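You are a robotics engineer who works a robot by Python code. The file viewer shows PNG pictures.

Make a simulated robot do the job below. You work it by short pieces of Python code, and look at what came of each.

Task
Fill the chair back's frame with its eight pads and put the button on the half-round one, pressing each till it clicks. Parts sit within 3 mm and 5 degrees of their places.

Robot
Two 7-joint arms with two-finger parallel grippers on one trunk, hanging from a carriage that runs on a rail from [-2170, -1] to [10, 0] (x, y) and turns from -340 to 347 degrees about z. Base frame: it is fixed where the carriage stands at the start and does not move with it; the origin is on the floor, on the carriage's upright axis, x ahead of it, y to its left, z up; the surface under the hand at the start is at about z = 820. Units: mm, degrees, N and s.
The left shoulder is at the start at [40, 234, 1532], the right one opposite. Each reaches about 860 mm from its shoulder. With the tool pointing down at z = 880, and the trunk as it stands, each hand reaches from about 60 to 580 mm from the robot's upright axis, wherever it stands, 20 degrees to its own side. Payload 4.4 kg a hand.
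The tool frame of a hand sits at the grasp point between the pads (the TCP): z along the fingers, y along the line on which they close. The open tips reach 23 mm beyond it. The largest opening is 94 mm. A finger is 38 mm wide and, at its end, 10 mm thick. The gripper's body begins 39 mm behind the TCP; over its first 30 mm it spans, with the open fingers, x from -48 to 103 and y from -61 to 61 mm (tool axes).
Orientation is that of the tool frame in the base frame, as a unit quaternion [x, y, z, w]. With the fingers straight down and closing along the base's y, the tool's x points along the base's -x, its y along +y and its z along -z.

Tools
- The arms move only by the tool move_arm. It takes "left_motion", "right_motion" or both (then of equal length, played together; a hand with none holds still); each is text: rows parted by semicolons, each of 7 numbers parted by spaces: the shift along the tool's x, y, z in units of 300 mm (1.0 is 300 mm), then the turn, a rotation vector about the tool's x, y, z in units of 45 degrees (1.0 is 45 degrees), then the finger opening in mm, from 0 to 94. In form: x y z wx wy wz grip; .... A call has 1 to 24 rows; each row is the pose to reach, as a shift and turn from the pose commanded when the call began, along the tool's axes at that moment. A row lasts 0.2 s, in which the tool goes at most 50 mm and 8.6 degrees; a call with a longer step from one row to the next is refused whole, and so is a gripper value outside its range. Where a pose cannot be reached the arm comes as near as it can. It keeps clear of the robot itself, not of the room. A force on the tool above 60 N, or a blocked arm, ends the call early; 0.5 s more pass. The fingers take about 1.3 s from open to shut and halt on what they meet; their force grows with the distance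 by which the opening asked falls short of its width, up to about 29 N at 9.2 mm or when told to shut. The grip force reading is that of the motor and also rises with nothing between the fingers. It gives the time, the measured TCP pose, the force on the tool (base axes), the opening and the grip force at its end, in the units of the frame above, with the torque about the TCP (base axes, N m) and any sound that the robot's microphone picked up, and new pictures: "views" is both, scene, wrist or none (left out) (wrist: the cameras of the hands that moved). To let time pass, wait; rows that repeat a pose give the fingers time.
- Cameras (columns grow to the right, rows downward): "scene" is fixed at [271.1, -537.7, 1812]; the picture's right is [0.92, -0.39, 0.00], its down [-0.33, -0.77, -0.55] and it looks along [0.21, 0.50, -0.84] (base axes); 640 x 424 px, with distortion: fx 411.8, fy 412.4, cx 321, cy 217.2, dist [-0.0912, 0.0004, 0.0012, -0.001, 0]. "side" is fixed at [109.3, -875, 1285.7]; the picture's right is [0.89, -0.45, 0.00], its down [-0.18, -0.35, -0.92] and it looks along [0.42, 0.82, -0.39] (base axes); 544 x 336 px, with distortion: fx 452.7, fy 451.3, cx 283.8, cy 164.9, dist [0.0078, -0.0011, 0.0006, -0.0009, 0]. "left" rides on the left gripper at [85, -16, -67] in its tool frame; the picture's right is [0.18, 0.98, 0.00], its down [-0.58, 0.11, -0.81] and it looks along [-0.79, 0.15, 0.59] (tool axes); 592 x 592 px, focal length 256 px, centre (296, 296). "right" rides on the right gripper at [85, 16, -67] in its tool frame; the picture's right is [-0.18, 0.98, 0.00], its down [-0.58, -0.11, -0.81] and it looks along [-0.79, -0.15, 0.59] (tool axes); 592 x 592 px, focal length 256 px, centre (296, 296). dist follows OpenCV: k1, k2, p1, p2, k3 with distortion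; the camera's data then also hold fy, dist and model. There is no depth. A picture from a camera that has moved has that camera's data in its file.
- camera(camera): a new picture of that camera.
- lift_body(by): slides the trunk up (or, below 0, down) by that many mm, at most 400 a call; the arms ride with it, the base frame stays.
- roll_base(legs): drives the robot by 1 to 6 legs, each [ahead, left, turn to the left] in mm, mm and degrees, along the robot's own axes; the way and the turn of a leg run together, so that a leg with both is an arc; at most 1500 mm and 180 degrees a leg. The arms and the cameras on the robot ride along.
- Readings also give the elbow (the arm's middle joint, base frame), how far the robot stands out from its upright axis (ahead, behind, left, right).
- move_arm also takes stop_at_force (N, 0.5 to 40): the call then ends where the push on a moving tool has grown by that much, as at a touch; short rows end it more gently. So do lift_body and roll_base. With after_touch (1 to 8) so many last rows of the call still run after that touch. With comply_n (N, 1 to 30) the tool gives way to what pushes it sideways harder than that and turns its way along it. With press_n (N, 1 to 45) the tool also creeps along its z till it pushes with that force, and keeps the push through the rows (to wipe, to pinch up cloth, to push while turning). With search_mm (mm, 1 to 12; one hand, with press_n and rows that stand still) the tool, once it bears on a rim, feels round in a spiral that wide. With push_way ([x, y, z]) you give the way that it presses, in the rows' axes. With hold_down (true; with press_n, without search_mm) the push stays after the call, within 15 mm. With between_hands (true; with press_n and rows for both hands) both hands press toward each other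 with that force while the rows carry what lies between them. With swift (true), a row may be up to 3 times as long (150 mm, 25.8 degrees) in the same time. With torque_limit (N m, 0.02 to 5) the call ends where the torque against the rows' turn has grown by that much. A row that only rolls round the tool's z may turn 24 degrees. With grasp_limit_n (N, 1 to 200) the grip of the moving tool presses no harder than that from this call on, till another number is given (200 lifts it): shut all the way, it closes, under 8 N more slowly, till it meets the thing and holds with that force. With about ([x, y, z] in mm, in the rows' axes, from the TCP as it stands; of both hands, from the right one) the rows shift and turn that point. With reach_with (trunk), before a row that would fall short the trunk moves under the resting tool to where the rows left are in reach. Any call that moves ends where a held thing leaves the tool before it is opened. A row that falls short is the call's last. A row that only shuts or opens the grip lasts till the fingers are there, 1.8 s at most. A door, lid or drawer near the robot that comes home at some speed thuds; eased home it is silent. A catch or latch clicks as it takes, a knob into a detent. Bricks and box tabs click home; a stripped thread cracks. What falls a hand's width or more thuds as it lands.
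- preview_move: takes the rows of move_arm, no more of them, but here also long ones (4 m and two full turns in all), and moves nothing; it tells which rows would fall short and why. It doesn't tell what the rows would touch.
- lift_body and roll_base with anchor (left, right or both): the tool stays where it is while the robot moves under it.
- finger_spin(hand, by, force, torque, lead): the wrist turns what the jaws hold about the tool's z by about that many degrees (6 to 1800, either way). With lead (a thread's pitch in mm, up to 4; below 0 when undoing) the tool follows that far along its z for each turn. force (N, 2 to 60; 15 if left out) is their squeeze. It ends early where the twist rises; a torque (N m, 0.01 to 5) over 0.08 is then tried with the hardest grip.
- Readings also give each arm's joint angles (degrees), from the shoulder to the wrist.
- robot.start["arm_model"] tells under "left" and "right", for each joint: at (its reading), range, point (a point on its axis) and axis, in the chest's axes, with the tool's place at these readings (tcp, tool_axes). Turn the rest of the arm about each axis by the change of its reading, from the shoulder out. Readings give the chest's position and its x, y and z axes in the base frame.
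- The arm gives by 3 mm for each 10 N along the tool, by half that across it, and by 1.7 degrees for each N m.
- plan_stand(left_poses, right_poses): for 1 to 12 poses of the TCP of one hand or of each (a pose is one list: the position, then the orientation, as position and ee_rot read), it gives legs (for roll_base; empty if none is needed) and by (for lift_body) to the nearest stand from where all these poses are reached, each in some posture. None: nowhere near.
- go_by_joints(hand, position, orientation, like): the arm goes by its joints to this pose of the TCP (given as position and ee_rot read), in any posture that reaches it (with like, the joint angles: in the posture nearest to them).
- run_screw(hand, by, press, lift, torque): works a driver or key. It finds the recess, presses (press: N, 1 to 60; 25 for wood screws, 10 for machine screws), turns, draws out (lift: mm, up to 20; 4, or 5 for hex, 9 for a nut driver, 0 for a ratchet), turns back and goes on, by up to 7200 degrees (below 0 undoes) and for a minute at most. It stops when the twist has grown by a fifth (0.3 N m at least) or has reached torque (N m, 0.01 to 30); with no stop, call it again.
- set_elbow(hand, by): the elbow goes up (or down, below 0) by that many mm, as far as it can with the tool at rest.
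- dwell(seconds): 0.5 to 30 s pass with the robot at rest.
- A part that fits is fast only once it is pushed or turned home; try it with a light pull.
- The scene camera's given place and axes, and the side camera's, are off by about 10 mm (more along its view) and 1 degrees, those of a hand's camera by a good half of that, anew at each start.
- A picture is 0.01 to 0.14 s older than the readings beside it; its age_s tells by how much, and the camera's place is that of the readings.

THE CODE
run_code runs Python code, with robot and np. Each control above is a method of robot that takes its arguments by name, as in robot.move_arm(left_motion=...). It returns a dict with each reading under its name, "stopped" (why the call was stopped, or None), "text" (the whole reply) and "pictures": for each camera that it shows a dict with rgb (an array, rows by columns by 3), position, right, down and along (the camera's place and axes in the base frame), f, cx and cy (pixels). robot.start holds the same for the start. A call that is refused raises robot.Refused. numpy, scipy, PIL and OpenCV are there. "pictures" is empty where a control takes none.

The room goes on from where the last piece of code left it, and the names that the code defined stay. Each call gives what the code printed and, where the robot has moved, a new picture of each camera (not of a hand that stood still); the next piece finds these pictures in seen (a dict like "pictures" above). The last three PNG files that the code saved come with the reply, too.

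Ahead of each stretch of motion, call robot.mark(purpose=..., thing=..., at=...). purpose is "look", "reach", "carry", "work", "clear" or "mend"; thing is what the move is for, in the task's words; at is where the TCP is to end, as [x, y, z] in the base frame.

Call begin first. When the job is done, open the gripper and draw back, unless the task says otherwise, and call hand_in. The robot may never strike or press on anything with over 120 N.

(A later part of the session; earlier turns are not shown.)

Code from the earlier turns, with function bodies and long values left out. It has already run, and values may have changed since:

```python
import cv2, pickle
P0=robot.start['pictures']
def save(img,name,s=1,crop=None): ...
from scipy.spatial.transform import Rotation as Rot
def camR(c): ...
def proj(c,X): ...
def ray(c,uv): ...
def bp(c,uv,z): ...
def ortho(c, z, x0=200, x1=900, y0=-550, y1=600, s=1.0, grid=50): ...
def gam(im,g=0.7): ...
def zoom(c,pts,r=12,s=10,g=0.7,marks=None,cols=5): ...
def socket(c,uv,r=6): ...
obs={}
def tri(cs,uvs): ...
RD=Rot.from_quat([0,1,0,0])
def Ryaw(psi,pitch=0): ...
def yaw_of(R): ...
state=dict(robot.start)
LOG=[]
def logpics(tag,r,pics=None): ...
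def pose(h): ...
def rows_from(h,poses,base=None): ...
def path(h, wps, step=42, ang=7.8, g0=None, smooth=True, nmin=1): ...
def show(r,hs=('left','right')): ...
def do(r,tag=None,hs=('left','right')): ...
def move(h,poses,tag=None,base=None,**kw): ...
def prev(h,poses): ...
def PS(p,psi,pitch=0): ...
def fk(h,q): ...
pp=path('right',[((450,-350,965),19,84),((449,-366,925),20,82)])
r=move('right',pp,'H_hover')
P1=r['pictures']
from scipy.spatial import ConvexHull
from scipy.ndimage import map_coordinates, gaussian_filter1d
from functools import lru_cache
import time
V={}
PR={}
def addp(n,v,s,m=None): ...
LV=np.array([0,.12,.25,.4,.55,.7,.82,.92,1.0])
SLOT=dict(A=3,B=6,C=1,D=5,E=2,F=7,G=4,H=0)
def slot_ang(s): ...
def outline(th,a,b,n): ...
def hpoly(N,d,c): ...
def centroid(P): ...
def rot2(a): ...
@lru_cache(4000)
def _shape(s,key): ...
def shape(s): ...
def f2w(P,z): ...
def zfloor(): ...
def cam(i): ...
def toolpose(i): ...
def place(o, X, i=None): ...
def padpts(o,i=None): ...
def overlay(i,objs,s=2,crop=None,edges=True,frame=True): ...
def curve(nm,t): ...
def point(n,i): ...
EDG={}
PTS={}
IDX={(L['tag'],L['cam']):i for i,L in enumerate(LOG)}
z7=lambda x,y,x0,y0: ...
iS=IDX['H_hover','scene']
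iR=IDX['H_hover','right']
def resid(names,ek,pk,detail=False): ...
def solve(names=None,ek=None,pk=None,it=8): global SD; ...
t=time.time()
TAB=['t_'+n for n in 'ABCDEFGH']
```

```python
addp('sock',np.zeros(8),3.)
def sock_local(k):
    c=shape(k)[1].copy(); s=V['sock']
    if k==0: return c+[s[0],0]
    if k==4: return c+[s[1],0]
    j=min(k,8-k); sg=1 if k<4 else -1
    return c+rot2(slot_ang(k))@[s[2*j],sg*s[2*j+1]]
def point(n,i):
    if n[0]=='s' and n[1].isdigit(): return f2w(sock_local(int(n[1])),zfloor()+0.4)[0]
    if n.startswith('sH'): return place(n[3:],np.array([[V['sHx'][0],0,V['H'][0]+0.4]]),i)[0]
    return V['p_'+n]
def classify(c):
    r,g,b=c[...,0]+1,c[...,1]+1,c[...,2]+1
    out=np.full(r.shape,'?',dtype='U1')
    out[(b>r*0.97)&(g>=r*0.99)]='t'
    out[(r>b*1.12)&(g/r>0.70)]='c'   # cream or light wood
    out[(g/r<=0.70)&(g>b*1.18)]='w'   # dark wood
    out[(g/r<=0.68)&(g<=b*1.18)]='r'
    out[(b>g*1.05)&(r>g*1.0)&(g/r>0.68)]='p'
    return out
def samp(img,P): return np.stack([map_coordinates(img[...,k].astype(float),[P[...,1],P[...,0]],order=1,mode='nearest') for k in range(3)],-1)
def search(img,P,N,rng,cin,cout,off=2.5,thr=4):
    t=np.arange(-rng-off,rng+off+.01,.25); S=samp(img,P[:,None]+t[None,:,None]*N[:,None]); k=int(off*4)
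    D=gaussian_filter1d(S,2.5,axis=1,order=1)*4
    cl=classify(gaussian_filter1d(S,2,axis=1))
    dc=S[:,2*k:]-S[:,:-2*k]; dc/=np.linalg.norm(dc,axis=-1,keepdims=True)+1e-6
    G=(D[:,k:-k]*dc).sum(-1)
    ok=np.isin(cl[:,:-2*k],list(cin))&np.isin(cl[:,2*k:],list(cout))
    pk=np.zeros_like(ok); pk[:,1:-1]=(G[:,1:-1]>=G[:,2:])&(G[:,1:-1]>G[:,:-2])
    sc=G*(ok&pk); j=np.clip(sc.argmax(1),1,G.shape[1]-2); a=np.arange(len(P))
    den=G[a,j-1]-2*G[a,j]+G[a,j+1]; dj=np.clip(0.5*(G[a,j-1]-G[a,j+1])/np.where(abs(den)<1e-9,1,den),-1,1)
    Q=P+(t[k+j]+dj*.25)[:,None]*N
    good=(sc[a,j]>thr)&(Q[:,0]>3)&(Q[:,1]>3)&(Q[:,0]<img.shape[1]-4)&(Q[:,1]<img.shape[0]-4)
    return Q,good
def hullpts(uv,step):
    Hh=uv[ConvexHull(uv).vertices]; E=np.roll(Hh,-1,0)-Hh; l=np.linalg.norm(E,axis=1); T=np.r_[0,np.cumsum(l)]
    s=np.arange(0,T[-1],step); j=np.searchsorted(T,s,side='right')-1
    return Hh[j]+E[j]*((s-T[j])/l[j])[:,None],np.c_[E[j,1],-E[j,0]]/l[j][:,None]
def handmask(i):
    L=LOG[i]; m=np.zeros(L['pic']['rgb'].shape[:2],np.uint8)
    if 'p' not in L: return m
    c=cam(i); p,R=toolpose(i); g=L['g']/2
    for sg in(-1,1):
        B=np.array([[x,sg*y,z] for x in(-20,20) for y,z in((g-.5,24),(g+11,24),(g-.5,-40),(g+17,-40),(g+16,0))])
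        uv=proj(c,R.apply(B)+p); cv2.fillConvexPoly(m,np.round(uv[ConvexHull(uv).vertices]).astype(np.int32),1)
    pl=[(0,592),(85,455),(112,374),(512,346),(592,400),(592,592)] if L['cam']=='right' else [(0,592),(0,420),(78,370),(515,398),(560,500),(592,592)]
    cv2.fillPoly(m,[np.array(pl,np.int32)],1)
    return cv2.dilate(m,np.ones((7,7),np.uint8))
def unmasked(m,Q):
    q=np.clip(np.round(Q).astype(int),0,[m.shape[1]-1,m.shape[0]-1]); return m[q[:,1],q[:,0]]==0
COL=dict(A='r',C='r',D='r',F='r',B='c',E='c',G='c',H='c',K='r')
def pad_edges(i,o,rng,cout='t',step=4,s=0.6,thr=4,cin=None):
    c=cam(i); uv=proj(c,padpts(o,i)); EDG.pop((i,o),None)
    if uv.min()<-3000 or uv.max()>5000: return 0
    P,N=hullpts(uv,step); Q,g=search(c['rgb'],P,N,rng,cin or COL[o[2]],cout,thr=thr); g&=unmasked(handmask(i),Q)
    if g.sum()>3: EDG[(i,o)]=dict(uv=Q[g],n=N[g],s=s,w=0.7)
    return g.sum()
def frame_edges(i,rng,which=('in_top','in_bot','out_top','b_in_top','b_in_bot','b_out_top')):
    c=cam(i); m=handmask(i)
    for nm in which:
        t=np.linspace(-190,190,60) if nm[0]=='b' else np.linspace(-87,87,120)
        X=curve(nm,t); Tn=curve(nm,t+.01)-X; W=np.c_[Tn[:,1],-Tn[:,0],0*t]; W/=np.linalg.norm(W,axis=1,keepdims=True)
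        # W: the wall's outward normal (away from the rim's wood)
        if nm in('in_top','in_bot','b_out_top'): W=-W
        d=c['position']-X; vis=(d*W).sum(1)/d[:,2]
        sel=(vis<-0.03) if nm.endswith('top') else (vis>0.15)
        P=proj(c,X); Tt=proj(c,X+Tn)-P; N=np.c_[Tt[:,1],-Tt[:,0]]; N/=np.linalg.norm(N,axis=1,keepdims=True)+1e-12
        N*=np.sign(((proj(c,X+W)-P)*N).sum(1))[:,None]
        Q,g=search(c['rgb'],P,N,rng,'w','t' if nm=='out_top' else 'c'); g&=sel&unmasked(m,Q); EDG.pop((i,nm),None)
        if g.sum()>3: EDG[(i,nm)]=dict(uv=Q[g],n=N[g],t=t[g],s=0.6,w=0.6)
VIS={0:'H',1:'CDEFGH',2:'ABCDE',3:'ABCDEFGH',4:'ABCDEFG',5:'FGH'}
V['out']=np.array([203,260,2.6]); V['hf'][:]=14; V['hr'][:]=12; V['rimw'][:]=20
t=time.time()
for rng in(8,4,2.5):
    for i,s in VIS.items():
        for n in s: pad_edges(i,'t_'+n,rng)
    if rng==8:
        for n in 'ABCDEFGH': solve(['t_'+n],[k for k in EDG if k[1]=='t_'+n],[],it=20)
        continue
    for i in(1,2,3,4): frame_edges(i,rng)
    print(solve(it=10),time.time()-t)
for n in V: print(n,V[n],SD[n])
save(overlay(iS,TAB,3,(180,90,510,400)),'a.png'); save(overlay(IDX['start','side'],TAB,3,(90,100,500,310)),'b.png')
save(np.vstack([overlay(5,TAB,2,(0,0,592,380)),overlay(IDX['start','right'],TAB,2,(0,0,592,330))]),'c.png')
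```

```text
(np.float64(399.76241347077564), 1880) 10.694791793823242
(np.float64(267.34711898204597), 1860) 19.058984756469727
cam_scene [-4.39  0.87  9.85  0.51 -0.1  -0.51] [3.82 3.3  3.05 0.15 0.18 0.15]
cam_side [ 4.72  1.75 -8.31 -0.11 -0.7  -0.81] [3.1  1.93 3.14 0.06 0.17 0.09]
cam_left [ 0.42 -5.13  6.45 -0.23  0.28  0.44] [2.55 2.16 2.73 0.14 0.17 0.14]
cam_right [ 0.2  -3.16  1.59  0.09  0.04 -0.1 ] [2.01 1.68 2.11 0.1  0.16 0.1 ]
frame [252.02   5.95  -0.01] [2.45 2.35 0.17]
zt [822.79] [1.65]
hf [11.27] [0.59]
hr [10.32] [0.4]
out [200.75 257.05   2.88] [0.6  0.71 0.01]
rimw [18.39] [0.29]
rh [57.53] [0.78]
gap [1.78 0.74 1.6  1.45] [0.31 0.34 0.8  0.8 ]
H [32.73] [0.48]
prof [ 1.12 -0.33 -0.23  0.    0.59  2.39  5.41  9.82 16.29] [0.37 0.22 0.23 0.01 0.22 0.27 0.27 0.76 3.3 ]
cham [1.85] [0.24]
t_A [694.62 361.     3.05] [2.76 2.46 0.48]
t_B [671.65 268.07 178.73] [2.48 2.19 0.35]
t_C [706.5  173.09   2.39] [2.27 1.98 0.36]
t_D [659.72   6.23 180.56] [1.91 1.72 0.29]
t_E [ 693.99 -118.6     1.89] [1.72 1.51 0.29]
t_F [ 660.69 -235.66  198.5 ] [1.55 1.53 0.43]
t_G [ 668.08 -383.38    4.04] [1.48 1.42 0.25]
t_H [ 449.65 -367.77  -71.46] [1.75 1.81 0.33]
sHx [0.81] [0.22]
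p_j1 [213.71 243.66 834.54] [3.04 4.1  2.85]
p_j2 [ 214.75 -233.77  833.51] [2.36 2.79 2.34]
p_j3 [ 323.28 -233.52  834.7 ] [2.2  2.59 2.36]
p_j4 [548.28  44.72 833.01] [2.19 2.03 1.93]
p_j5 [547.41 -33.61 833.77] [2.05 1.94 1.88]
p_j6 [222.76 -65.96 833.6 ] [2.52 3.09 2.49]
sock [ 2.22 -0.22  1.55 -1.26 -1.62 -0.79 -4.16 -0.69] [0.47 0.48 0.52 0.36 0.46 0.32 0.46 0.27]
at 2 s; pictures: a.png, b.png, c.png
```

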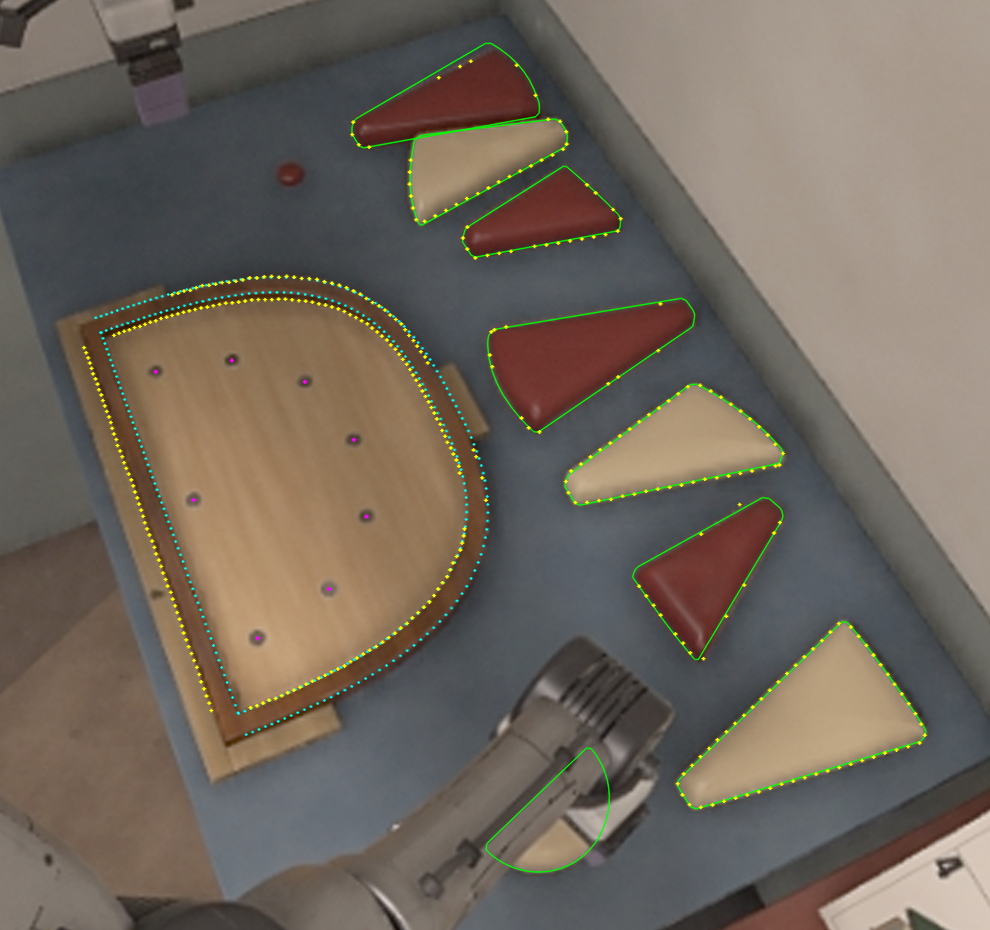

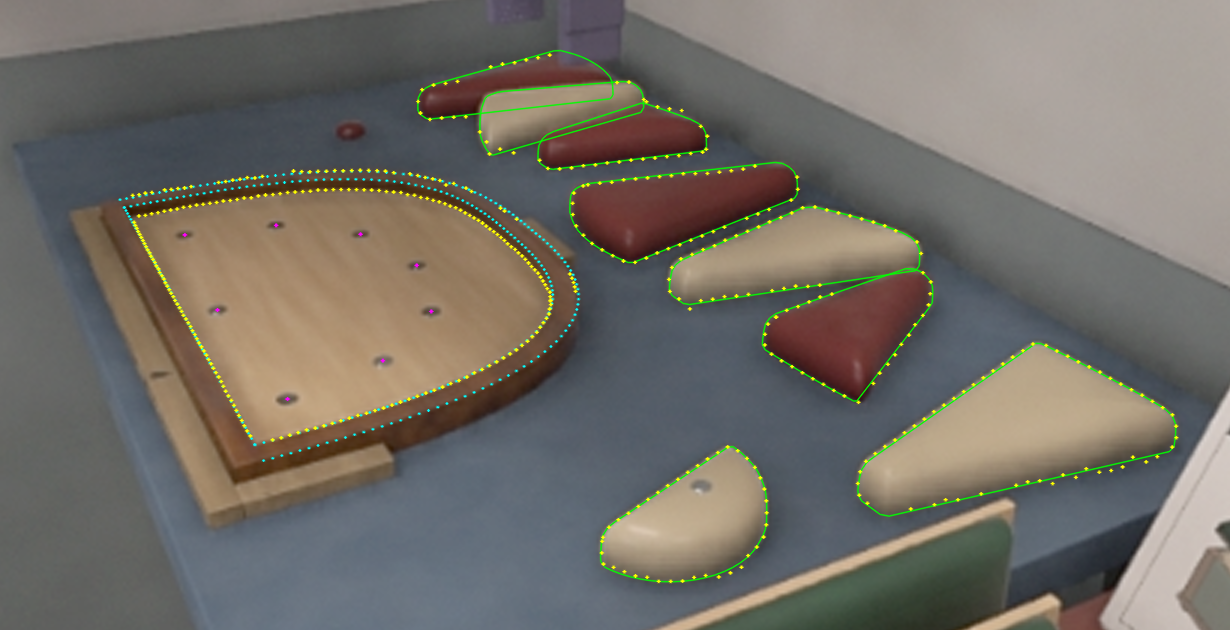

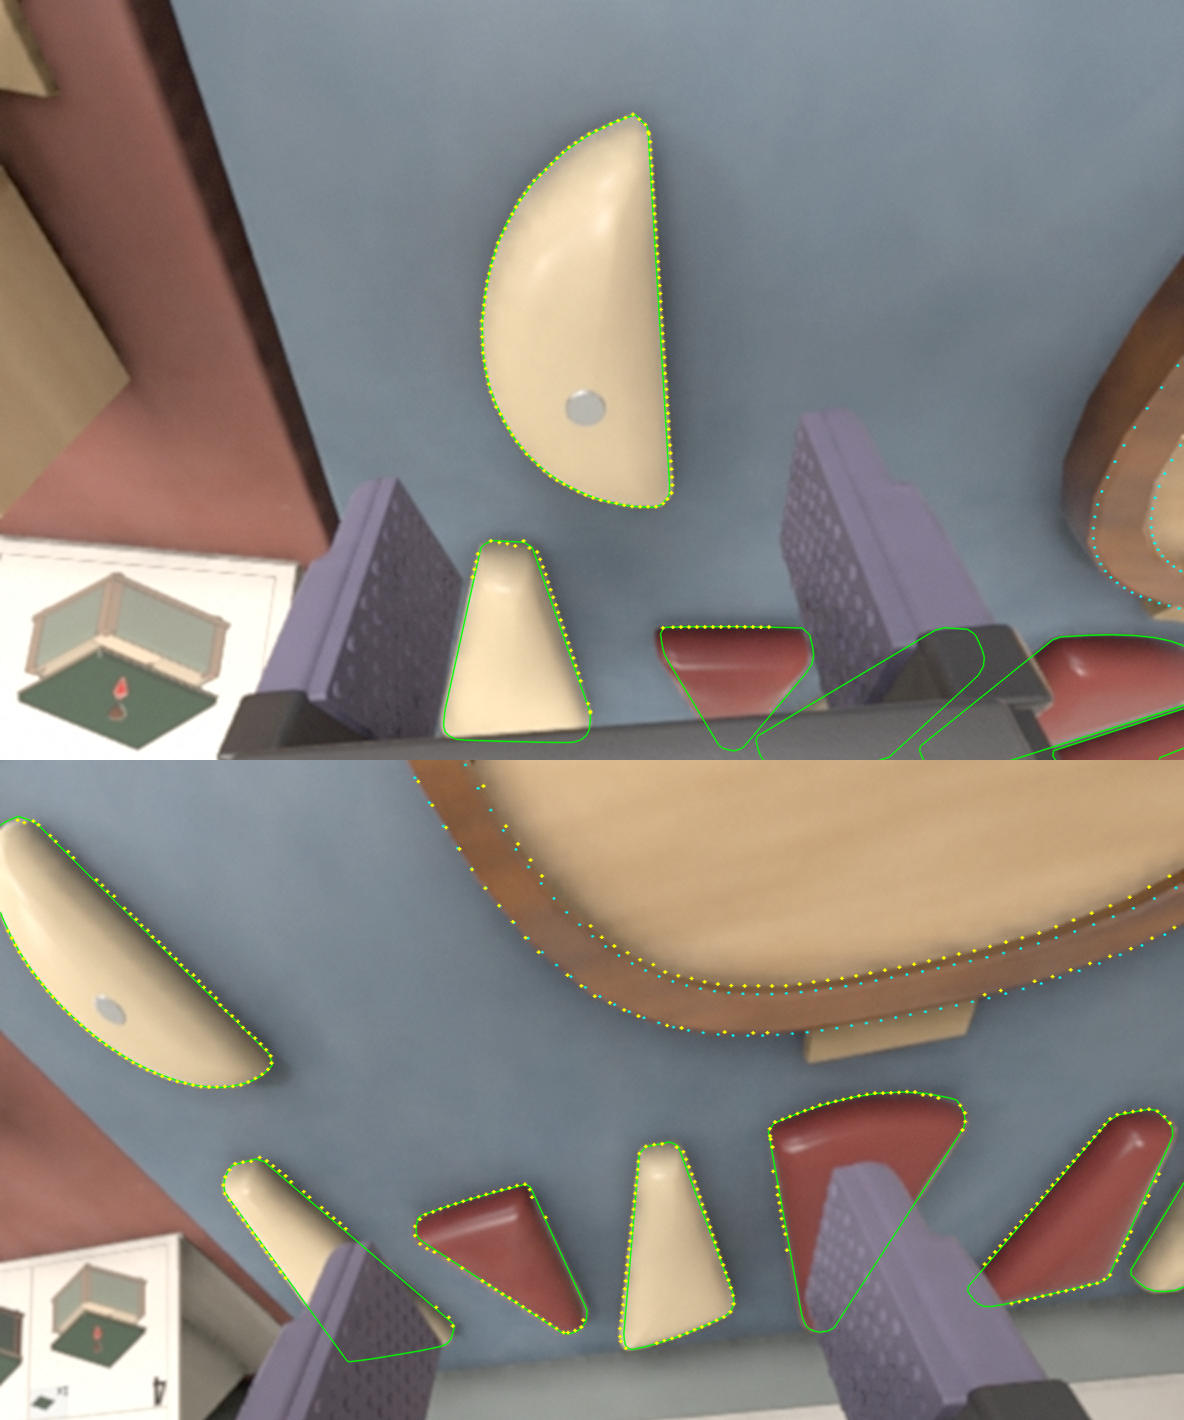

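```python
def on_finger(i,uv,sg):
    c=cam(i); p,R=toolpose(i); o=R.inv().apply(c['position']-p); d=R.inv().apply(ray(c,uv))
    return o+d*((sg*LOG[i]['g']/2-o[1])/d[:,1])[:,None]
z3=lambda x,y,x0=0,y0=0:np.array([x0+(x+.5)/3-.5,y0+(y+.5)/3-.5])
print(on_finger(5,[z3(297,597,100,40),z3(393,748,100,40),z3(187,925,100,40)],-1))
print(on_finger(5,[z3(902,504,100,40),z3(869,690,100,40),z3(1040,852,100,40)],1))
for n in 'AD':
    keep=V['t_'+n].copy()
    for s in (3,5):
        SLOT[n]=s; print(n,s,solve(['t_'+n],[k for k in EDG if k[1]=='t_'+n],[],it=20),V['t_'+n])
    V['t_'+n]=keep
SLOT['A'],SLOT['D']=3,5
save(np.hstack([gam(P1['right']['rgb'])[190:390,120:250],gam(P1['right']['rgb'])[190:390,370:500]]),'a.png',5)
save(np.hstack([gam(P0['right']['rgb'])[190:390,110:240],gam(P0['right']['rgb'])[190:390,390:520]]),'b.png',5)
save(np.hstack([gam(P0['left']['rgb'],.55)[195:405,80:210],gam(P0['left']['rgb'],.55)[195:405,370:500]]),'c.png',5)
```

```text
[[ 18.43 -40.7   22.96]
 [-18.48 -40.7   22.73]
 [ 18.53 -40.7  -29.54]]
[[ 29.1   40.7    9.25]
 [ -3.47  40.7   10.47]
 [ 29.18  40.7  -35.1 ]]
A 3 (np.float64(16.001751594150903), 47) [694.6  360.97   3.07]
A 5 (np.float64(16.14622915554397), 47) [694.74 361.4    3.13]
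D 3 (np.float64(52.146209798833986), 119) [659.43   5.4  181.03]
D 5 (np.float64(20.89623680128577), 119) [659.71   6.22 180.57]
at 2 s; pictures: a.png, b.png, c.png
```

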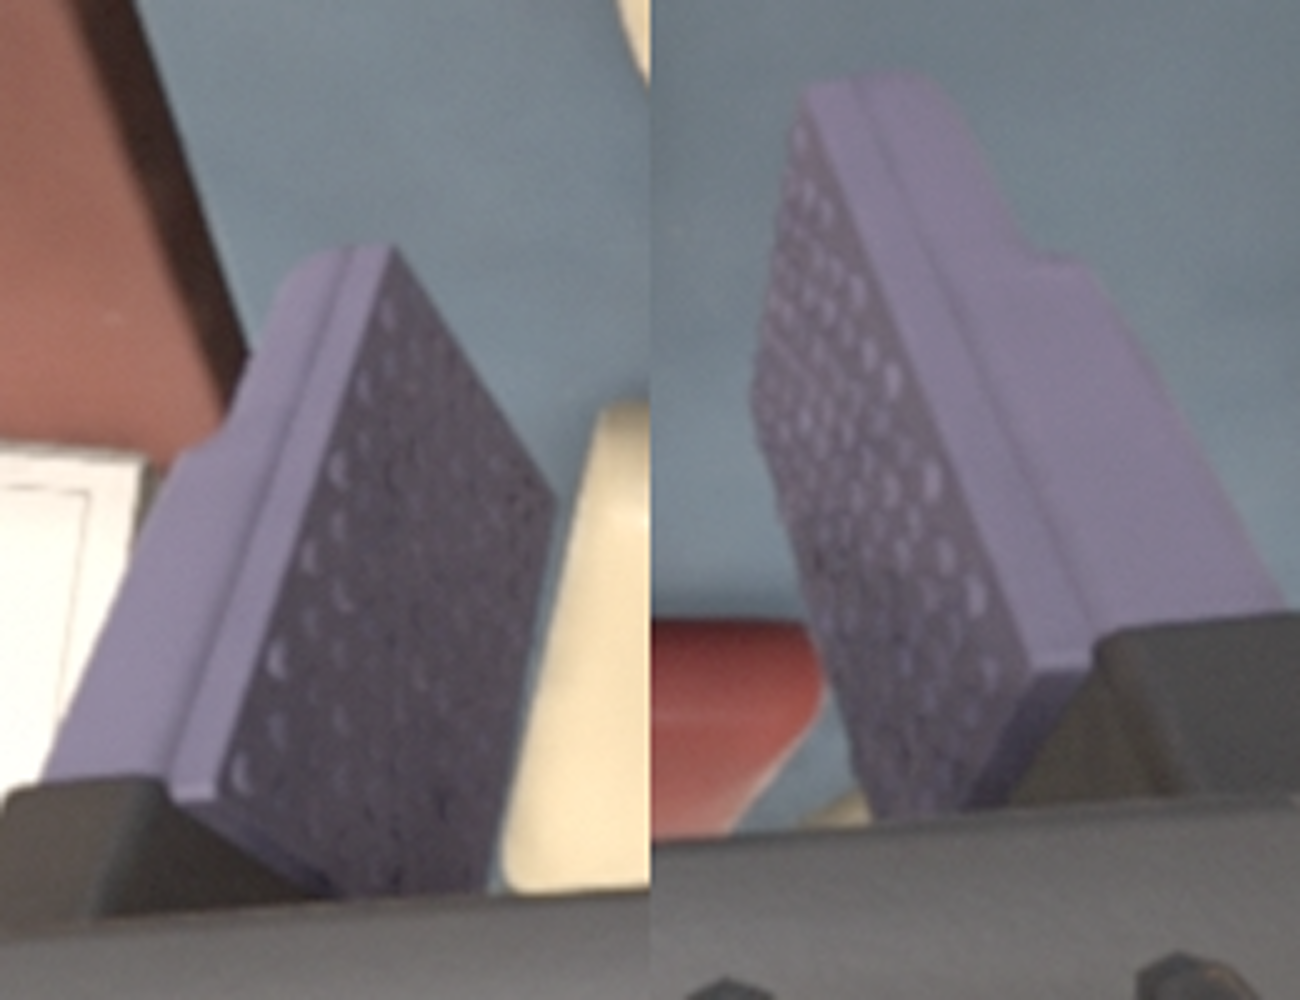

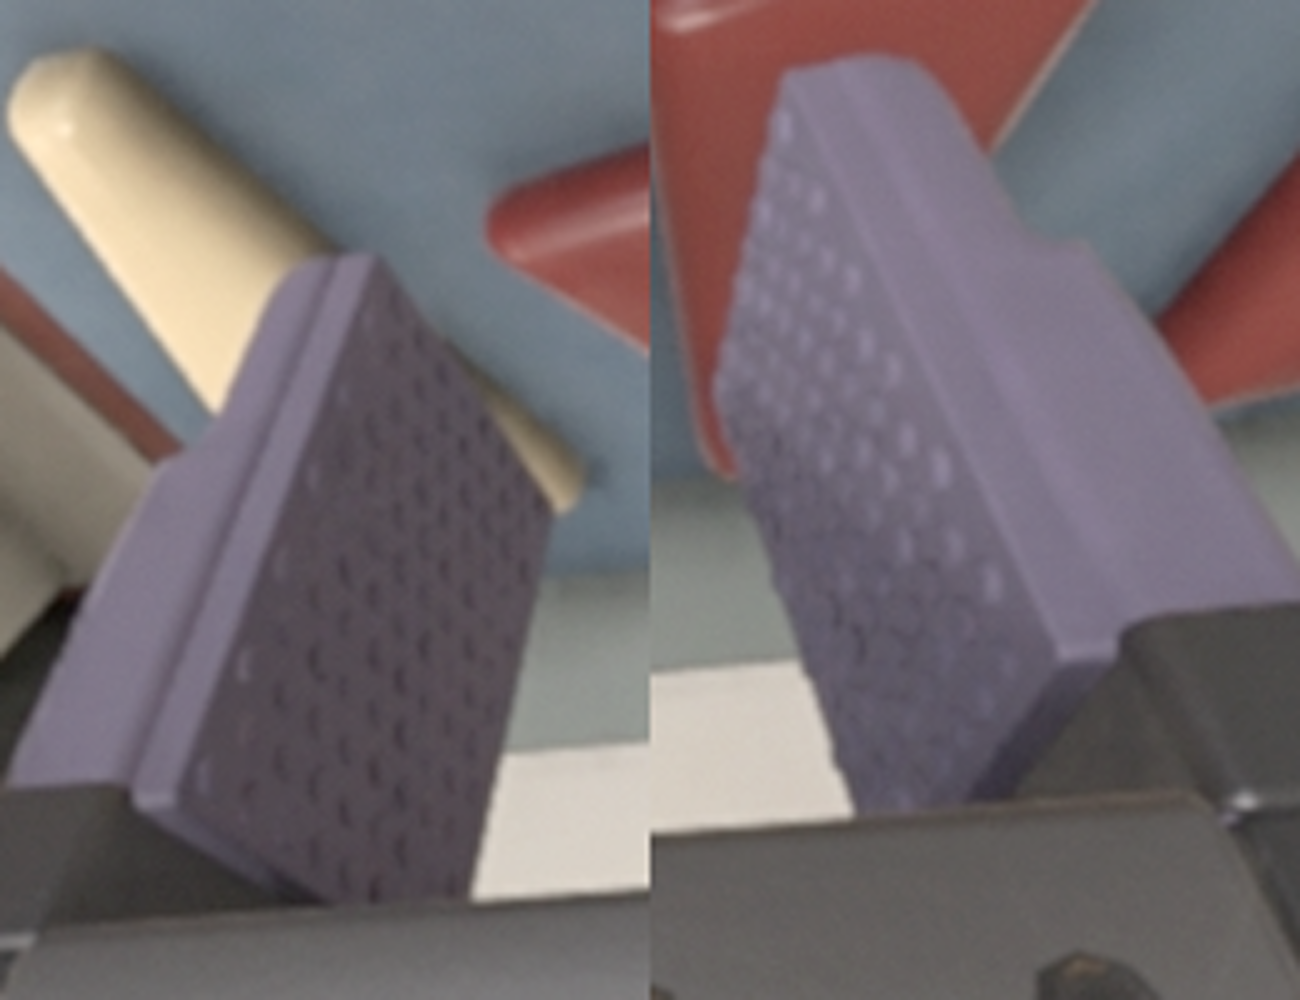

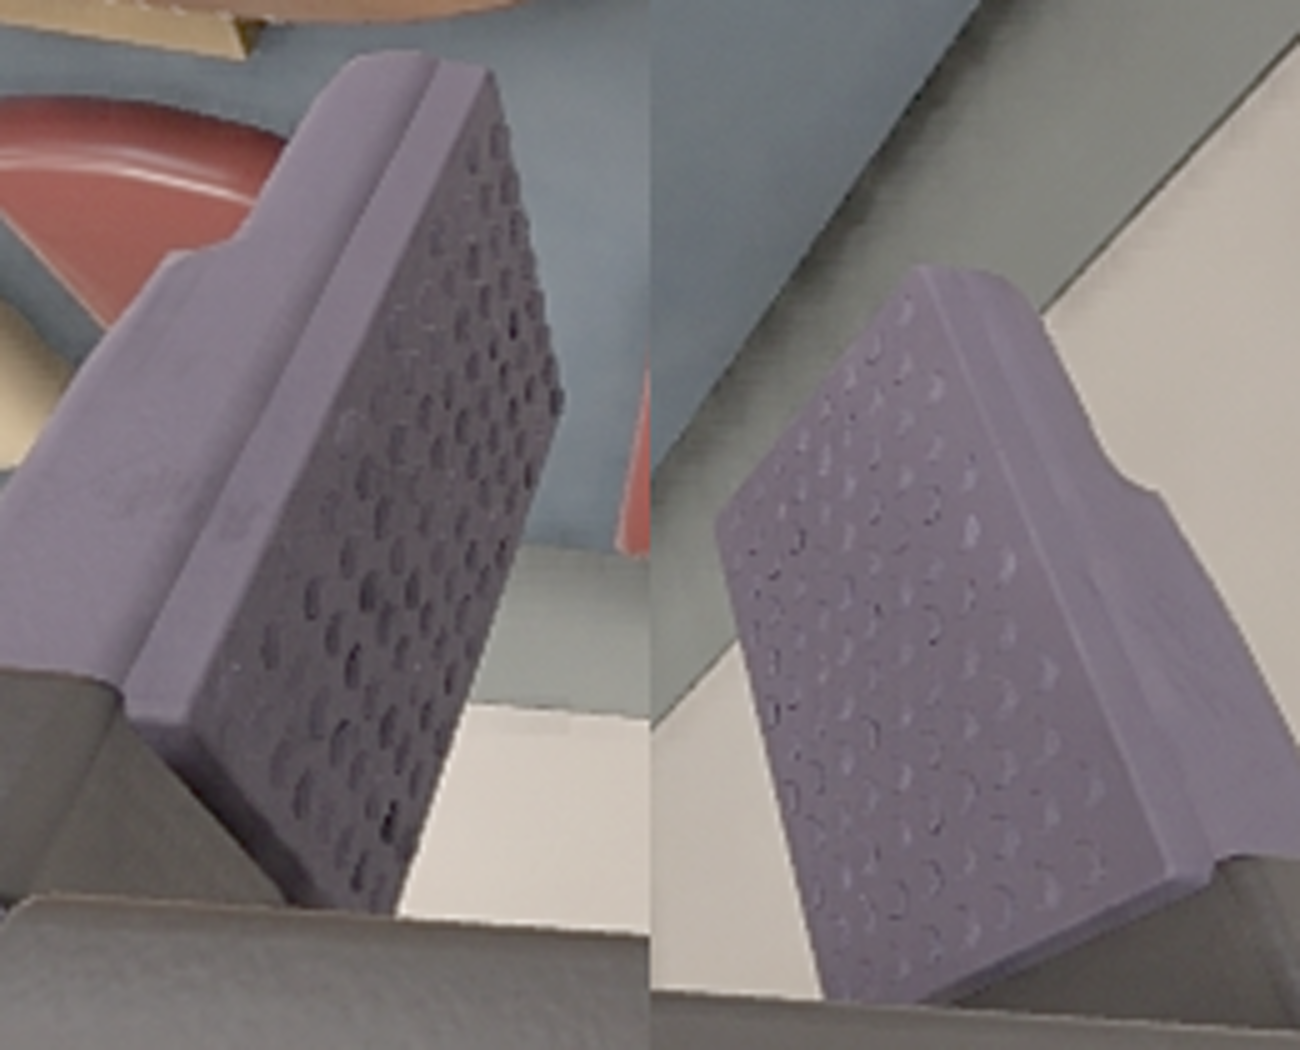

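```python
addp('fing',[19,23,-29,0.5],[.4,.4,3,1.])
def point(n,i):
    if n[0]=='s' and n[1].isdigit(): return f2w(sock_local(int(n[1])),zfloor()+0.4)[0]
    if n.startswith('sH'): return place(n[3:],np.array([[V['sHx'][0],0,V['H'][0]+0.4]]),i)[0]
    if n[0]=='F':
        xw,zt,zp,yo=V['fing']; sg=1 if n[1]=='+' else -1; x,z=[(xw,zt),(-xw,zt),(xw,zp)][int(n[2])]
        p,R=toolpose(i); return p+R.apply([x,sg*(LOG[i]['g']/2+yo),z])
    return V['p_'+n]
z5=lambda x,y,x0,y0:np.array([x0+(x+.5)/5-.5,y0+(y+.5)/5-.5])
for i,sg,o,ps in [(5,'-',(120,190),[(396,243),(558,497),(217,797)]),(5,'+',(370,190),[(155,87),(102,400),(383,669)]),
 (1,'-',(110,190),[(376,253),(553,510),(174,803)]),(1,'+',(390,190),[(136,72),(64,390),(411,659)]),
 (2,'-',(80,195),[(489,66),(564,408),(186,724)]),(2,'+',(370,195),[(267,265),(64,525),(521,873)])]:
    for j,p in enumerate(ps): PTS[(i,f'F{sg}{j}')]=(z5(*p,*o),0.6)
for i in(1,2,5):
    L=LOG[i]; print(i,L['R'].inv().apply(L['pic']['position']-L['p']), np.round(L['R'].inv().apply(camR(L['pic'])),4).tolist())
addp('bo',0,1.5)
def curve(nm,t):
    z=zfloor()+(V['hr'][0] if nm.endswith('top') else 0); w=V['rimw'][0] if 'out' in nm else 0
    if nm.startswith('b_'): return f2w(np.c_[np.full(len(t),-w-V['bo'][0]),t],z)
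    P,N=outline(np.radians(t),*V['out']); return f2w(P+w*N,z)
def classify(c):
    r,g,b=c[...,0]+1,c[...,1]+1,c[...,2]+1
    out=np.full(r.shape,'?',dtype='U1'); hue=(g-b)/np.maximum(r-b,1)
    out[(b>r*0.97)&(g>=r*0.99)]='t'
    out[(r>b*1.12)&(g/r>0.70)&(hue>0.3)]='c'
    out[(g/r<=0.72)&(hue>0.2)]='w'
    out[(g/r<=0.75)&(hue<=0.2)&(r>b*1.2)]='r'
    return out
for i in(1,2,5): addp(f'v{i}',np.zeros(6),[.4,.4,.4,.07,.07,.07])
for i,s in VIS.items():
    for n in s: pad_edges(i,'t_'+n,2.5)
for i in(1,2,3,4,5): frame_edges(i,2.5)
print(solve())
for n in V: print(n,V[n],SD[n])
d=resid([],[],list(PTS),True)
for k in d:
    if k[1][0]=='F': print(k,d[k])
```

```text
1 [ 86.76  14.66 -68.2 ] [[-0.1834, 0.983, -0.0006], [-0.5828, -0.1092, -0.8052], [-0.7916, -0.1473, 0.593]]
2 [ 85.3 -17.1 -67.4] [[0.1848, 0.9828, -0.0008], [-0.5805, 0.1085, -0.807], [-0.793, 0.1497, 0.5905]]
5 [ 85.62  15.88 -68.35] [[-0.1828, 0.9831, 0.0021], [-0.5814, -0.1064, -0.8066], [-0.7928, -0.1487, 0.5911]]
(np.float64(506.2689524567482), 2062)
cam_scene [-1.95  4.32 10.29  0.37 -0.06 -0.5 ] [2.96 2.64 1.72 0.13 0.15 0.08]
cam_side [ 6.2   3.12 -8.1  -0.16 -0.71 -0.74] [1.69 1.25 1.8  0.06 0.1  0.06]
cam_left [ 0.14 -6.15  8.08 -0.13  0.35  0.51] [0.21 0.41 1.04 0.11 0.09 0.07]
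cam_right [-1.68 -2.86  2.27  0.23 -0.04 -0.18] [0.19 0.41 1.13 0.1  0.08 0.06]
frame [254.15   4.91   0.02] [1.13 0.43 0.08]
zt [822.54] [0.97]
hf [10.88] [0.53]
hr [10.38] [0.37]
out [200.85 256.4    2.89] [0.34 0.76 0.01]
rimw [18.32] [0.28]
rh [57.55] [0.76]
gap [1.47 0.38 1.64 1.51] [0.27 0.28 0.79 0.8 ]
H [32.79] [0.52]
prof [ 1.29 -0.24  0.5   0.    0.64  2.31  5.12  9.49 13.16] [0.4  0.16 2.   0.01 0.2  0.2  0.24 0.89 0.86]
cham [1.9] [0.25]
t_A [695.38 359.21   3.1 ] [1.52 0.97 0.4 ]
t_B [673.1  267.37 179.03] [1.31 0.88 0.44]
t_C [707.99 171.96   1.93] [1.24 0.68 0.27]
t_D [661.15   4.72 180.46] [1.07 0.54 0.23]
t_E [ 695.36 -120.22    1.32] [1.1 0.5 0.2]
t_F [ 662.52 -237.46  198.52] [1.02 0.58 0.34]
t_G [ 668.94 -384.09    4.65] [1.1  0.59 0.19]
t_H [ 450.85 -368.95  -70.96] [0.87 0.43 0.19]
sHx [1.07] [0.18]
p_j1 [215.2  243.19 833.54] [1.37 3.19 2.46]
p_j2 [ 216.39 -234.96  832.74] [1.16 1.6  1.87]
p_j3 [ 324.86 -234.69  834.11] [1.2  1.59 1.9 ]
p_j4 [549.79  43.85 832.62] [1.24 0.86 1.34]
p_j5 [548.94 -34.54 833.43] [1.17 0.82 1.26]
p_j6 [224.34 -67.07 832.81] [1.19 2.04 2.05]
sock [ 1.85 -0.42  1.4  -0.63 -1.94 -0.19 -4.44 -0.35] [0.78 0.46 0.47 0.71 0.43 0.56 0.43 0.37]
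fing [ 18.93  23.   -29.62   2.13] [0.19 0.39 0.59 0.44]
bo [0.69] [0.72]
v1 [-0.    0.14 -0.14 -0.06  0.   -0.  ] [0.32 0.35 0.33 0.06 0.06 0.06]
v2 [ 0.05 -0.04  0.27 -0.05 -0.03  0.01] [0.38 0.39 0.37 0.06 0.07 0.07]
v5 [-0.03 -0.06 -0.21 -0.02  0.04  0.01] [0.35 0.38 0.33 0.07 0.07 0.06]
(5, 'F-0') [-2.07 -1.36]
(5, 'F-1') [-1.14 -0.6 ]
(5, 'F-2') [-3.45 -1.72]
(5, 'F+0') [-1.56 -1.45]
(5, 'F+1') [-1.04 -0.26]
(5, 'F+2') [-1.16 -1.14]
(1, 'F-0') [2.27 1.31]
(1, 'F-1') [1.85 0.03]
(1, 'F-2') [2.87 1.24]
(1, 'F+0') [1.13 1.65]
(1, 'F+1') [1.16 1.98]
(1, 'F+2') [1.43 1.01]
(2, 'F-0') [0.51 0.65]
(2, 'F-1') [-0.34 -0.84]
(2, 'F-2') [-0.09 -0.31]
(2, 'F+0') [ 0.3 -0.2]
(2, 'F+1') [ 0.07 -0.63]
(2, 'F+2') [-0.32  0.66]
at 2 s; pictures: none, as the robot has not moved
```

```python
c2=robot.camera(camera='right'); print(c2['text']); print(c2['pictures']['right']['position'],P1['right']['position'])
def fkw(h,r):
    p,R,pts=fk(h,r[h+'_joint angles']); A=np.array(r['chest axes']).T; c=np.array(r['chest position'])
    return A@p+c,Rot.from_matrix(A@R),pts@A.T+c
for rr in(robot.start,r):
    for h in('left','right'):
        p,R,_=fkw(h,rr); print(h,p,rr[h+'_position'],yaw_of(R),R.as_matrix()[:2,2]*1000,rr['chest position'],rr[h+'_joint angles'])
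print(r['text'])
```

```text
taken
[ 361.8 -381.5  993.3] [ 361.8 -381.5  993.3]
left [ 363.75  262.54 1099.79] [364.7, 263.0, 1100.2] -0.017992580044062966 [-1.56 -1.05] [0.2, 0.3, 1531.9] [2.6, 32.0, -22.2, 116.7, 31.6, -103.9, 32.7]
right [ 479.88 -141.37 1065.11] [481.3, -140.7, 1065.2] -0.05703140951442374 [-0.13 -1.08] [0.2, 0.3, 1531.9] [34.6, 25.9, -58.0, 89.3, 42.2, -89.3, 49.3]
left [ 363.51  262.55 1099.76] [364.6, 262.9, 1100.2] -0.018048448608698902 [-3.02 -0.2 ] [0.2, 0.2, 1531.9] [2.6, 32.0, -22.2, 116.7, 31.6, -104.0, 32.7]
right [ 447.04 -366.7   924.23] [447.4, -367.1, 924.6] 19.80514241478615 [-4.68  5.14] [0.2, 0.2, 1531.9] [26.0, 39.9, -57.6, 67.1, 52.1, -60.1, 3.6]
time_s: 1.9
left_position: [364.6, 262.9, 1100.2]
left_ee_rot: [0.0, 1.0, 0.0, 0.0]
left_wrist_force: [-0.2, -0.7, -0.2]
left_ft_torque: [-0.01, 0.02, 0.01]
left_grip_width: 93.9
left_grip_force: 0.0
left_joint angles: [2.6, 32.0, -22.2, 116.7, 31.6, -104.0, 32.7]
left_elbow: [84.3, 423.2, 1211.3]
right_position: [447.4, -367.1, 924.6]
right_ee_rot: [-0.171, 0.985, 0.004, -0.002]
right_wrist_force: [0.1, 0.4, 0.3]
right_ft_torque: [-0.02, 0.02, 0.0]
right_grip_width: 81.4
right_grip_force: 0.2
right_joint angles: [26.0, 39.9, -57.6, 67.1, 52.1, -60.1, 3.6]
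right_elbow: [189.3, -453.3, 1267.2]
right joints allow a turn about the tool's z of: [250.0, -190.0]
trunk travel left (down, up): [-669.0, 101.0]
robot x, y, heading: [0.1, 2.1, 0.1]
stands out: [502.0, 94.0, 502.0, 534.0]
chest position: [0.2, 0.2, 1531.9]
chest axes: [[1.0, 0.0, 0.0], [0.0, 1.0, -0.0001], [0.0, 0.0001, 1.0]]
at 2 s; pictures: none, as the robot has not moved
```

```python
def _mount(sg):
    R=np.array([[-0.1840*sg,0.9829,0],[-0.5816,-0.1087*sg,-0.8062],[-0.7925,-0.1484*sg,0.5916]]); U,S,Vt=np.linalg.svd(R)
    return np.array([85.3,16*sg,-67.3]),U@Vt
MOUNT={'right':_mount(1),'left':_mount(-1)}
def best_pose(h,r,pic=None):
    ps=[np.array(r[h+'_position'],float)]; Rs=[Rot.from_quat(r[h+'_ee_rot'])]
    p,R,_=fkw(h,r); ps.append(p); Rs.append(R)
    if pic is not None:
        R=Rot.from_matrix(camR(pic).T@MOUNT[h][1]); Rs.append(R); ps.append(pic['position']-R.apply(MOUNT[h][0]))
    return np.mean(ps,0),Rot.concatenate(Rs).mean(),np.array(ps),Rs
def logpics(tag,r,pics=None):
    for k,c in (pics or r['pictures']).items():
        IDX[tag,k]=len(LOG)
        if k in('left','right'):
            p,R,ps,Rs=best_pose(k,r,c); addp(f'v{len(LOG)}',np.zeros(6),[.5,.5,.5,.1,.1,.1])
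            LOG.append(dict(tag=tag,cam=k,pic=c,p=p,R=R,g=r[k+'_grip_width'],ps=ps,r={a:b for a,b in r.items() if a!='pictures'}))
        else: LOG.append(dict(tag=tag,cam=k,pic=c))
for i,rr in((1,robot.start),(2,robot.start),(5,r)):
    L=LOG[i]; L['p'],L['R'],L['ps'],Rs=best_pose(L['cam'],rr,L['pic']); print(L['ps'],[np.degrees((x*L['R'].inv()).as_rotvec()) for x in Rs])
def cam(i):
    L=LOG[i]; c=dict(L['pic']); d=V['cam_'+L['cam']]
    if 'p' in L:
        p,Rt=toolpose(i); Rt=Rt.as_matrix(); m,Rm=MOUNT[L['cam']]; pos=p+Rt@m; R=Rm@Rt.T
    else: pos=c['position']; R=camR(c)
    c['position']=pos+d[:3]@R; c['right'],c['down'],c['along']=Rot.from_rotvec(np.radians(d[3:])).as_matrix()@R
    return c
print(solve())
def pv(*ns):
    for n in ns or V: print(n,V[n],SD.get(n))
pv(*[n for n in V if n[:2]!='p_'])
d=resid([],[],list(PTS),True)
print({k:d[k].round(1).tolist() for k in d if k[1][0]=='F'})
```

```text
[[ 481.3  -140.7  1065.2 ]
 [ 479.88 -141.37 1065.11]
 [ 479.74 -141.92 1065.96]] [array([-0.04, -0.07,  0.01]), array([ 0.02,  0.05, -0.05]), array([0.02, 0.02, 0.04])]
[[ 364.7   263.   1100.2 ]
 [ 363.75  262.54 1099.79]
 [ 364.77  262.04 1100.42]] [array([ 0.  , -0.01, -0.01]), array([-0.06,  0.08, -0.03]), array([ 0.06, -0.08,  0.04])]
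[[ 447.4  -367.1   924.6 ]
 [ 447.04 -366.7   924.23]
 [ 447.2  -367.36  925.71]] [array([ 0.08,  0.03, -0.06]), array([-0.04, -0.01,  0.05]), array([-0.03, -0.03,  0.01])]
(np.float64(336.8774058350948), 2062)
cam_scene [-2.04  4.88 10.67  0.37 -0.11 -0.52] [2.99 2.66 1.71 0.13 0.15 0.08]
cam_side [ 6.46  3.61 -8.03 -0.14 -0.74 -0.76] [1.69 1.25 1.79 0.06 0.1  0.06]
cam_left [-0.83 -6.4   9.18 -0.    0.33  0.49] [0.2  0.4  1.03 0.11 0.09 0.07]
cam_right [-2.38 -2.75  2.56  0.23  0.01 -0.16] [0.18 0.4  1.12 0.1  0.08 0.06]
frame [254.96   4.69  -0.02] [1.13 0.43 0.08]
zt [821.76] [0.96]
hf [10.72] [0.51]
hr [10.38] [0.37]
out [200.83 256.39   2.89] [0.34 0.75 0.01]
rimw [18.31] [0.28]
rh [57.51] [0.76]
gap [1.49 0.4  1.61 1.47] [0.25 0.27 0.79 0.8 ]
H [32.81] [0.5]
prof [ 1.24 -0.24  0.5   0.    0.64  2.32  5.14  9.21 16.81] [0.38 0.16 2.   0.01 0.22 0.2  0.24 0.68 6.  ]
cham [1.91] [0.24]
t_A [696.54 358.54   3.02] [1.49 1.03 0.47]
t_B [674.1 266.9 179. ] [1.31 0.88 0.43]
t_C [708.95 171.34   1.86] [1.24 0.68 0.25]
t_D [661.97   4.22 180.43] [1.07 0.54 0.23]
t_E [ 696.14 -120.87    1.24] [1.1  0.5  0.19]
t_F [ 663.09 -238.13  198.5 ] [1.02 0.64 0.41]
t_G [ 669.4  -384.8     4.62] [1.09 0.59 0.18]
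t_H [ 451.28 -369.47  -71.01] [0.87 0.43 0.2 ]
sHx [1.05] [0.18]
sock [ 1.74 -0.45  1.43 -0.53 -1.95 -0.11 -4.48 -0.32] [0.77 0.45 0.47 0.71 0.42 0.56 0.42 0.36]
fing [ 18.73  22.93 -29.04   1.56] [0.19 0.39 0.59 0.43]
bo [0.8] [0.72]
v1 [-0.1   0.18 -0.2  -0.03  0.01  0.01] [0.32 0.35 0.32 0.06 0.06 0.06]
v2 [ 0.08 -0.04  0.25 -0.04 -0.03  0.01] [0.38 0.39 0.37 0.06 0.07 0.07]
v5 [ 0.02 -0.11 -0.1  -0.02  0.03  0.01] [0.35 0.38 0.33 0.07 0.07 0.06]
{(5, 'F-0'): [-0.4, 0.0], (5, 'F-1'): [0.3, 0.4], (5, 'F-2'): [-0.8, -0.3], (5, 'F+0'): [-0.6, -0.2], (5, 'F+1'): [-0.1, 0.6], (5, 'F+2'): [0.3, 0.0], (1, 'F-0'): [0.5, 0.1], (1, 'F-1'): [0.7, -0.9], (1, 'F-2'): [0.2, 0.0], (1, 'F+0'): [0.1, 0.1], (1, 'F+1'): [0.4, 1.0], (1, 'F+2'): [-0.1, -0.2], (2, 'F-0'): [0.4, 0.7], (2, 'F-1'): [-0.3, -0.8], (2, 'F-2'): [-0.1, -0.3], (2, 'F+0'): [0.4, -0.3], (2, 'F+1'): [0.1, -0.7], (2, 'F+2'): [-0.3, 0.6]}
at 2 s; pictures: none, as the robot has not moved
```

```python
CMD={'right':(np.array([447.7,-366.4,925.1]),Ryaw(20)),'left':(np.array([364.3,262.6,1100.2]),Ryaw(0))}
def pose(h): return CMD[h]
def move(h,poses,tag=None,**kw):
    if tag: kw.setdefault('views','both')
    r=do(robot.move_arm(**{h+'_motion':rows_from(h,poses)},**kw),tag,(h,))
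    p,R,_,_=best_pose(h,r,r['pictures'].get(h))
    if r['stopped'] or 'press_n' in kw or 'comply_n' in kw: CMD[h]=(p,Ryaw(yaw_of(R)) if 'comply_n' in kw else poses[-1][1])
    else: CMD[h]=(np.array(poses[-1][0],float),poses[-1][1])
    print('   best',p,'yaw %.2f'%yaw_of(R),'err',p-poses[-1][0],np.degrees((R*poses[-1][1].inv()).as_rotvec()))
    return r
robot.mark(purpose='reach',thing='half-round pad',at=[453,-373,856])
T=np.array([452.9,-373.2,856.5])
pp=path('right',[(T+[0,0,25],19.2,76),(T,19.2,72)],step=25)+[(T,Ryaw(19.2),0)]
r=move('right',pp,'H_grip')
```

```text
t 4.0 stopped: None | chest z 1531.9 base [0.1, 2.1, 0.1]
  right [452.8, -372.6, 855.7] yaw 19.45 z [-0.  0.] F [0.4, 0.2, 0.9] T [0.01, 0.01, 0.0] grip 0.0 22.1 q [27.7, 29.3, -57.2, 43.6, 54.2, -50.6, -8.1] elbow [213.8, -394.5, 1239.8]
   right joints allow a turn about the tool's z of : [220.0, -170.0]
   best [ 452.67 -373.11  856.16] yaw 19.40 err [-0.23  0.09 -0.34] [0.04 0.13 0.2 ]
at 4 s; pictures: scene, right, side
```

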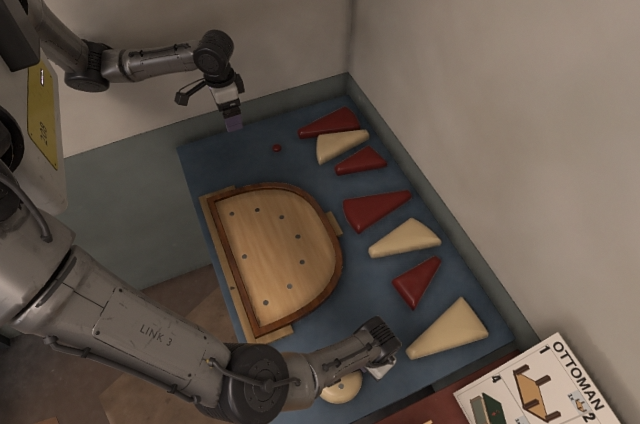

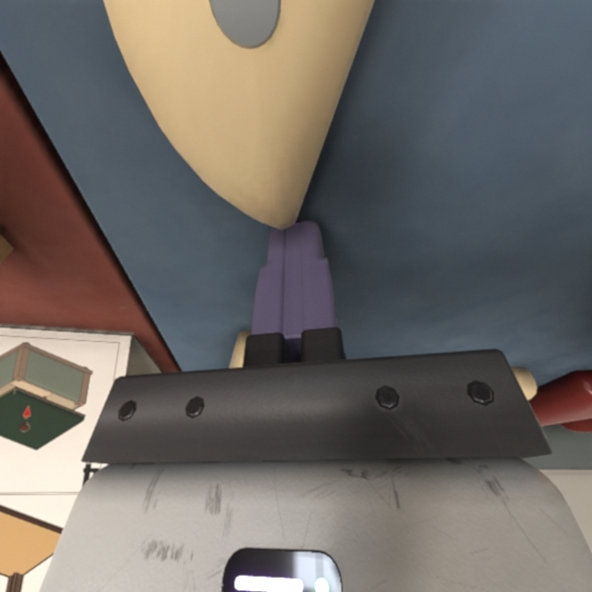

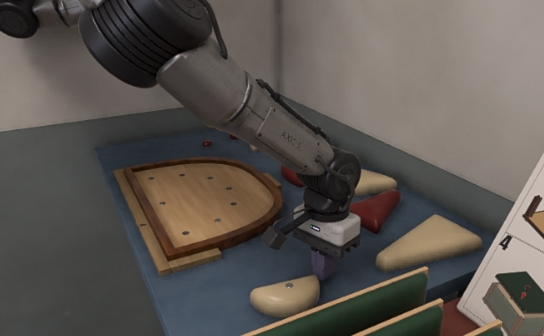

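```python
print(r['text'])
P2=r['pictures']; ii=[IDX['H_grip',k] for k in('scene','side','right')]
addp('t_H2',[378,-398,-45],[30,30,30])
PTS[(ii[1],'sH:t_H2')]=(np.array([288.7,285.3]),.5); PTS[(ii[0],'sH:t_H2')]=(socket(P2['scene'],(339,387),5),.5)
solve(['t_H2'],[],[k for k in PTS if k[1]=='sH:t_H2'])
for rng in(25,10,3):
    pad_edges(ii[1],'t_H2',min(rng,8)); pad_edges(ii[2],'t_H2',rng,step=8)
    print(solve(['t_H2'],[k for k in EDG if k[1]=='t_H2'],[k for k in PTS if k[1]=='sH:t_H2'],it=30),V['t_H2'])
def drawfingers(im,i,it,s,crop):
    p,R=toolpose(it); g=LOG[it]['g']/2
    for sg in(-1,1):
        for y in(g,g+10):
            uv=proj(cam(i),R.apply([[19,sg*y,-29],[19,sg*y,23],[-19,sg*y,23],[-19,sg*y,-29]])+p)
            cv2.polylines(im,[np.round(((uv-crop[:2]+.5)*s-.5)*16).astype(np.int32)],False,(255,255,255),1,cv2.LINE_AA,4)
    return im
cr=(235,215,375,325)
save(drawfingers(np.ascontiguousarray(overlay(ii[1],['t_H','t_H2'],8,cr)),ii[1],ii[2],8,cr),'a.png')
save(overlay(ii[2],['t_H','t_H2'],2),'b.png')
save(gam(P2['side']['rgb']),'c.png',10,(240,240,350,325))
```

```text
time_s: 4.0
left_position: [364.7, 263.0, 1100.2]
left_ee_rot: [0.0, 1.0, 0.0, 0.0]
left_wrist_force: [-0.3, 0.9, 0.9]
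left_ft_torque: [-0.01, 0.01, -0.02]
left_grip_width: 93.9
left_grip_force: 0.1
left_joint angles: [2.6, 32.0, -22.2, 116.7, 31.6, -103.9, 32.7]
left_elbow: [84.3, 423.2, 1211.3]
right_position: [452.8, -372.6, 855.7]
right_ee_rot: [-0.169, 0.986, 0.001, -0.001]
right_wrist_force: [0.4, 0.2, 0.9]
right_ft_torque: [0.01, 0.01, 0.0]
right_grip_width: 0.0
right_grip_force: 22.1
right_joint angles: [27.7, 29.3, -57.2, 43.6, 54.2, -50.6, -8.1]
right_elbow: [213.8, -394.5, 1239.8]
right joints allow a turn about the tool's z of: [220.0, -170.0]
trunk travel left (down, up): [-669.0, 101.0]
robot x, y, heading: [0.1, 2.1, 0.1]
stands out: [504.0, 94.0, 502.0, 473.0]
chest position: [0.2, 0.3, 1531.9]
chest axes: [[1.0, 0.0, 0.0], [0.0, 1.0, 0.0], [0.0, 0.0, 1.0]]
Traceback (most recent call last):
  File "code16", line 3, in <module>
    P2=r['pictures']; ii=[IDX['H_grip',k] for k in('scene','side','right')]
                          ~~~^^^^^^^^^^^^
KeyError: ('H_grip', 'side')
at 4 s; pictures: none, as the robot has not moved
```

```python
logpics('H_grip',r,robot.camera(camera='side')['pictures'])
def do(r,tag=None,hs=('left','right')):
    state.update(r); show(r,hs)
    if tag:
        pics=dict(r['pictures'])
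        for k in('scene','side',*hs):
            if k not in pics: pics.update(robot.camera(camera=k)['pictures'])
        r['pictures']=pics; logpics(tag,r)
    return r
ii=[IDX['H_grip',k] for k in('scene','side','right')]; P2={LOG[i]['cam']:LOG[i]['pic'] for i in ii}
addp('t_H2',[378,-398,-45],[30,30,30])
PTS[(ii[1],'sH:t_H2')]=(np.array([288.7,285.3]),.5); PTS[(ii[0],'sH:t_H2')]=(np.array([339,387.]),1)
solve(['t_H2'],[],[k for k in PTS if k[1]=='sH:t_H2'])
for rng in(25,10,3):
    pad_edges(ii[1],'t_H2',min(rng,8)); pad_edges(ii[2],'t_H2',rng,step=8)
    print(solve(['t_H2'],[k for k in EDG if k[1]=='t_H2'],[k for k in PTS if k[1]=='sH:t_H2'],it=30),V['t_H2'])
def drawfingers(im,i,it,s,cr):
    im=np.ascontiguousarray(im); p,R=toolpose(it); g=LOG[it]['g']/2
    for sg in(-1,1):
        for y in(g,g+10):
            uv=proj(cam(i),R.apply([[19,sg*y,-29],[19,sg*y,23],[-19,sg*y,23],[-19,sg*y,-29]])+p)
            cv2.polylines(im,[np.round(((uv-cr[:2]+.5)*s-.5)*16).astype(np.int32)],False,(255,255,255),1,cv2.LINE_AA,4)
    return im
cr=(235,215,375,325)
save(drawfingers(overlay(ii[1],['t_H','t_H2'],8,cr),ii[1],ii[2],8,cr),'a.png')
save(overlay(ii[2],['t_H','t_H2'],2),'b.png')
save(gam(P2['side']['rgb']),'c.png',10,(240,240,350,325))
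```

```text
(np.float64(9.303794379068972), 12) [ 372.63 -396.32  -50.58]
(np.float64(14.96216535921579), 16) [ 372.43 -396.31  -47.2 ]
(np.float64(2.4791900037953627), 7) [ 372.45 -396.4   -45.06]
at 4 s; pictures: a.png, b.png, c.png
```

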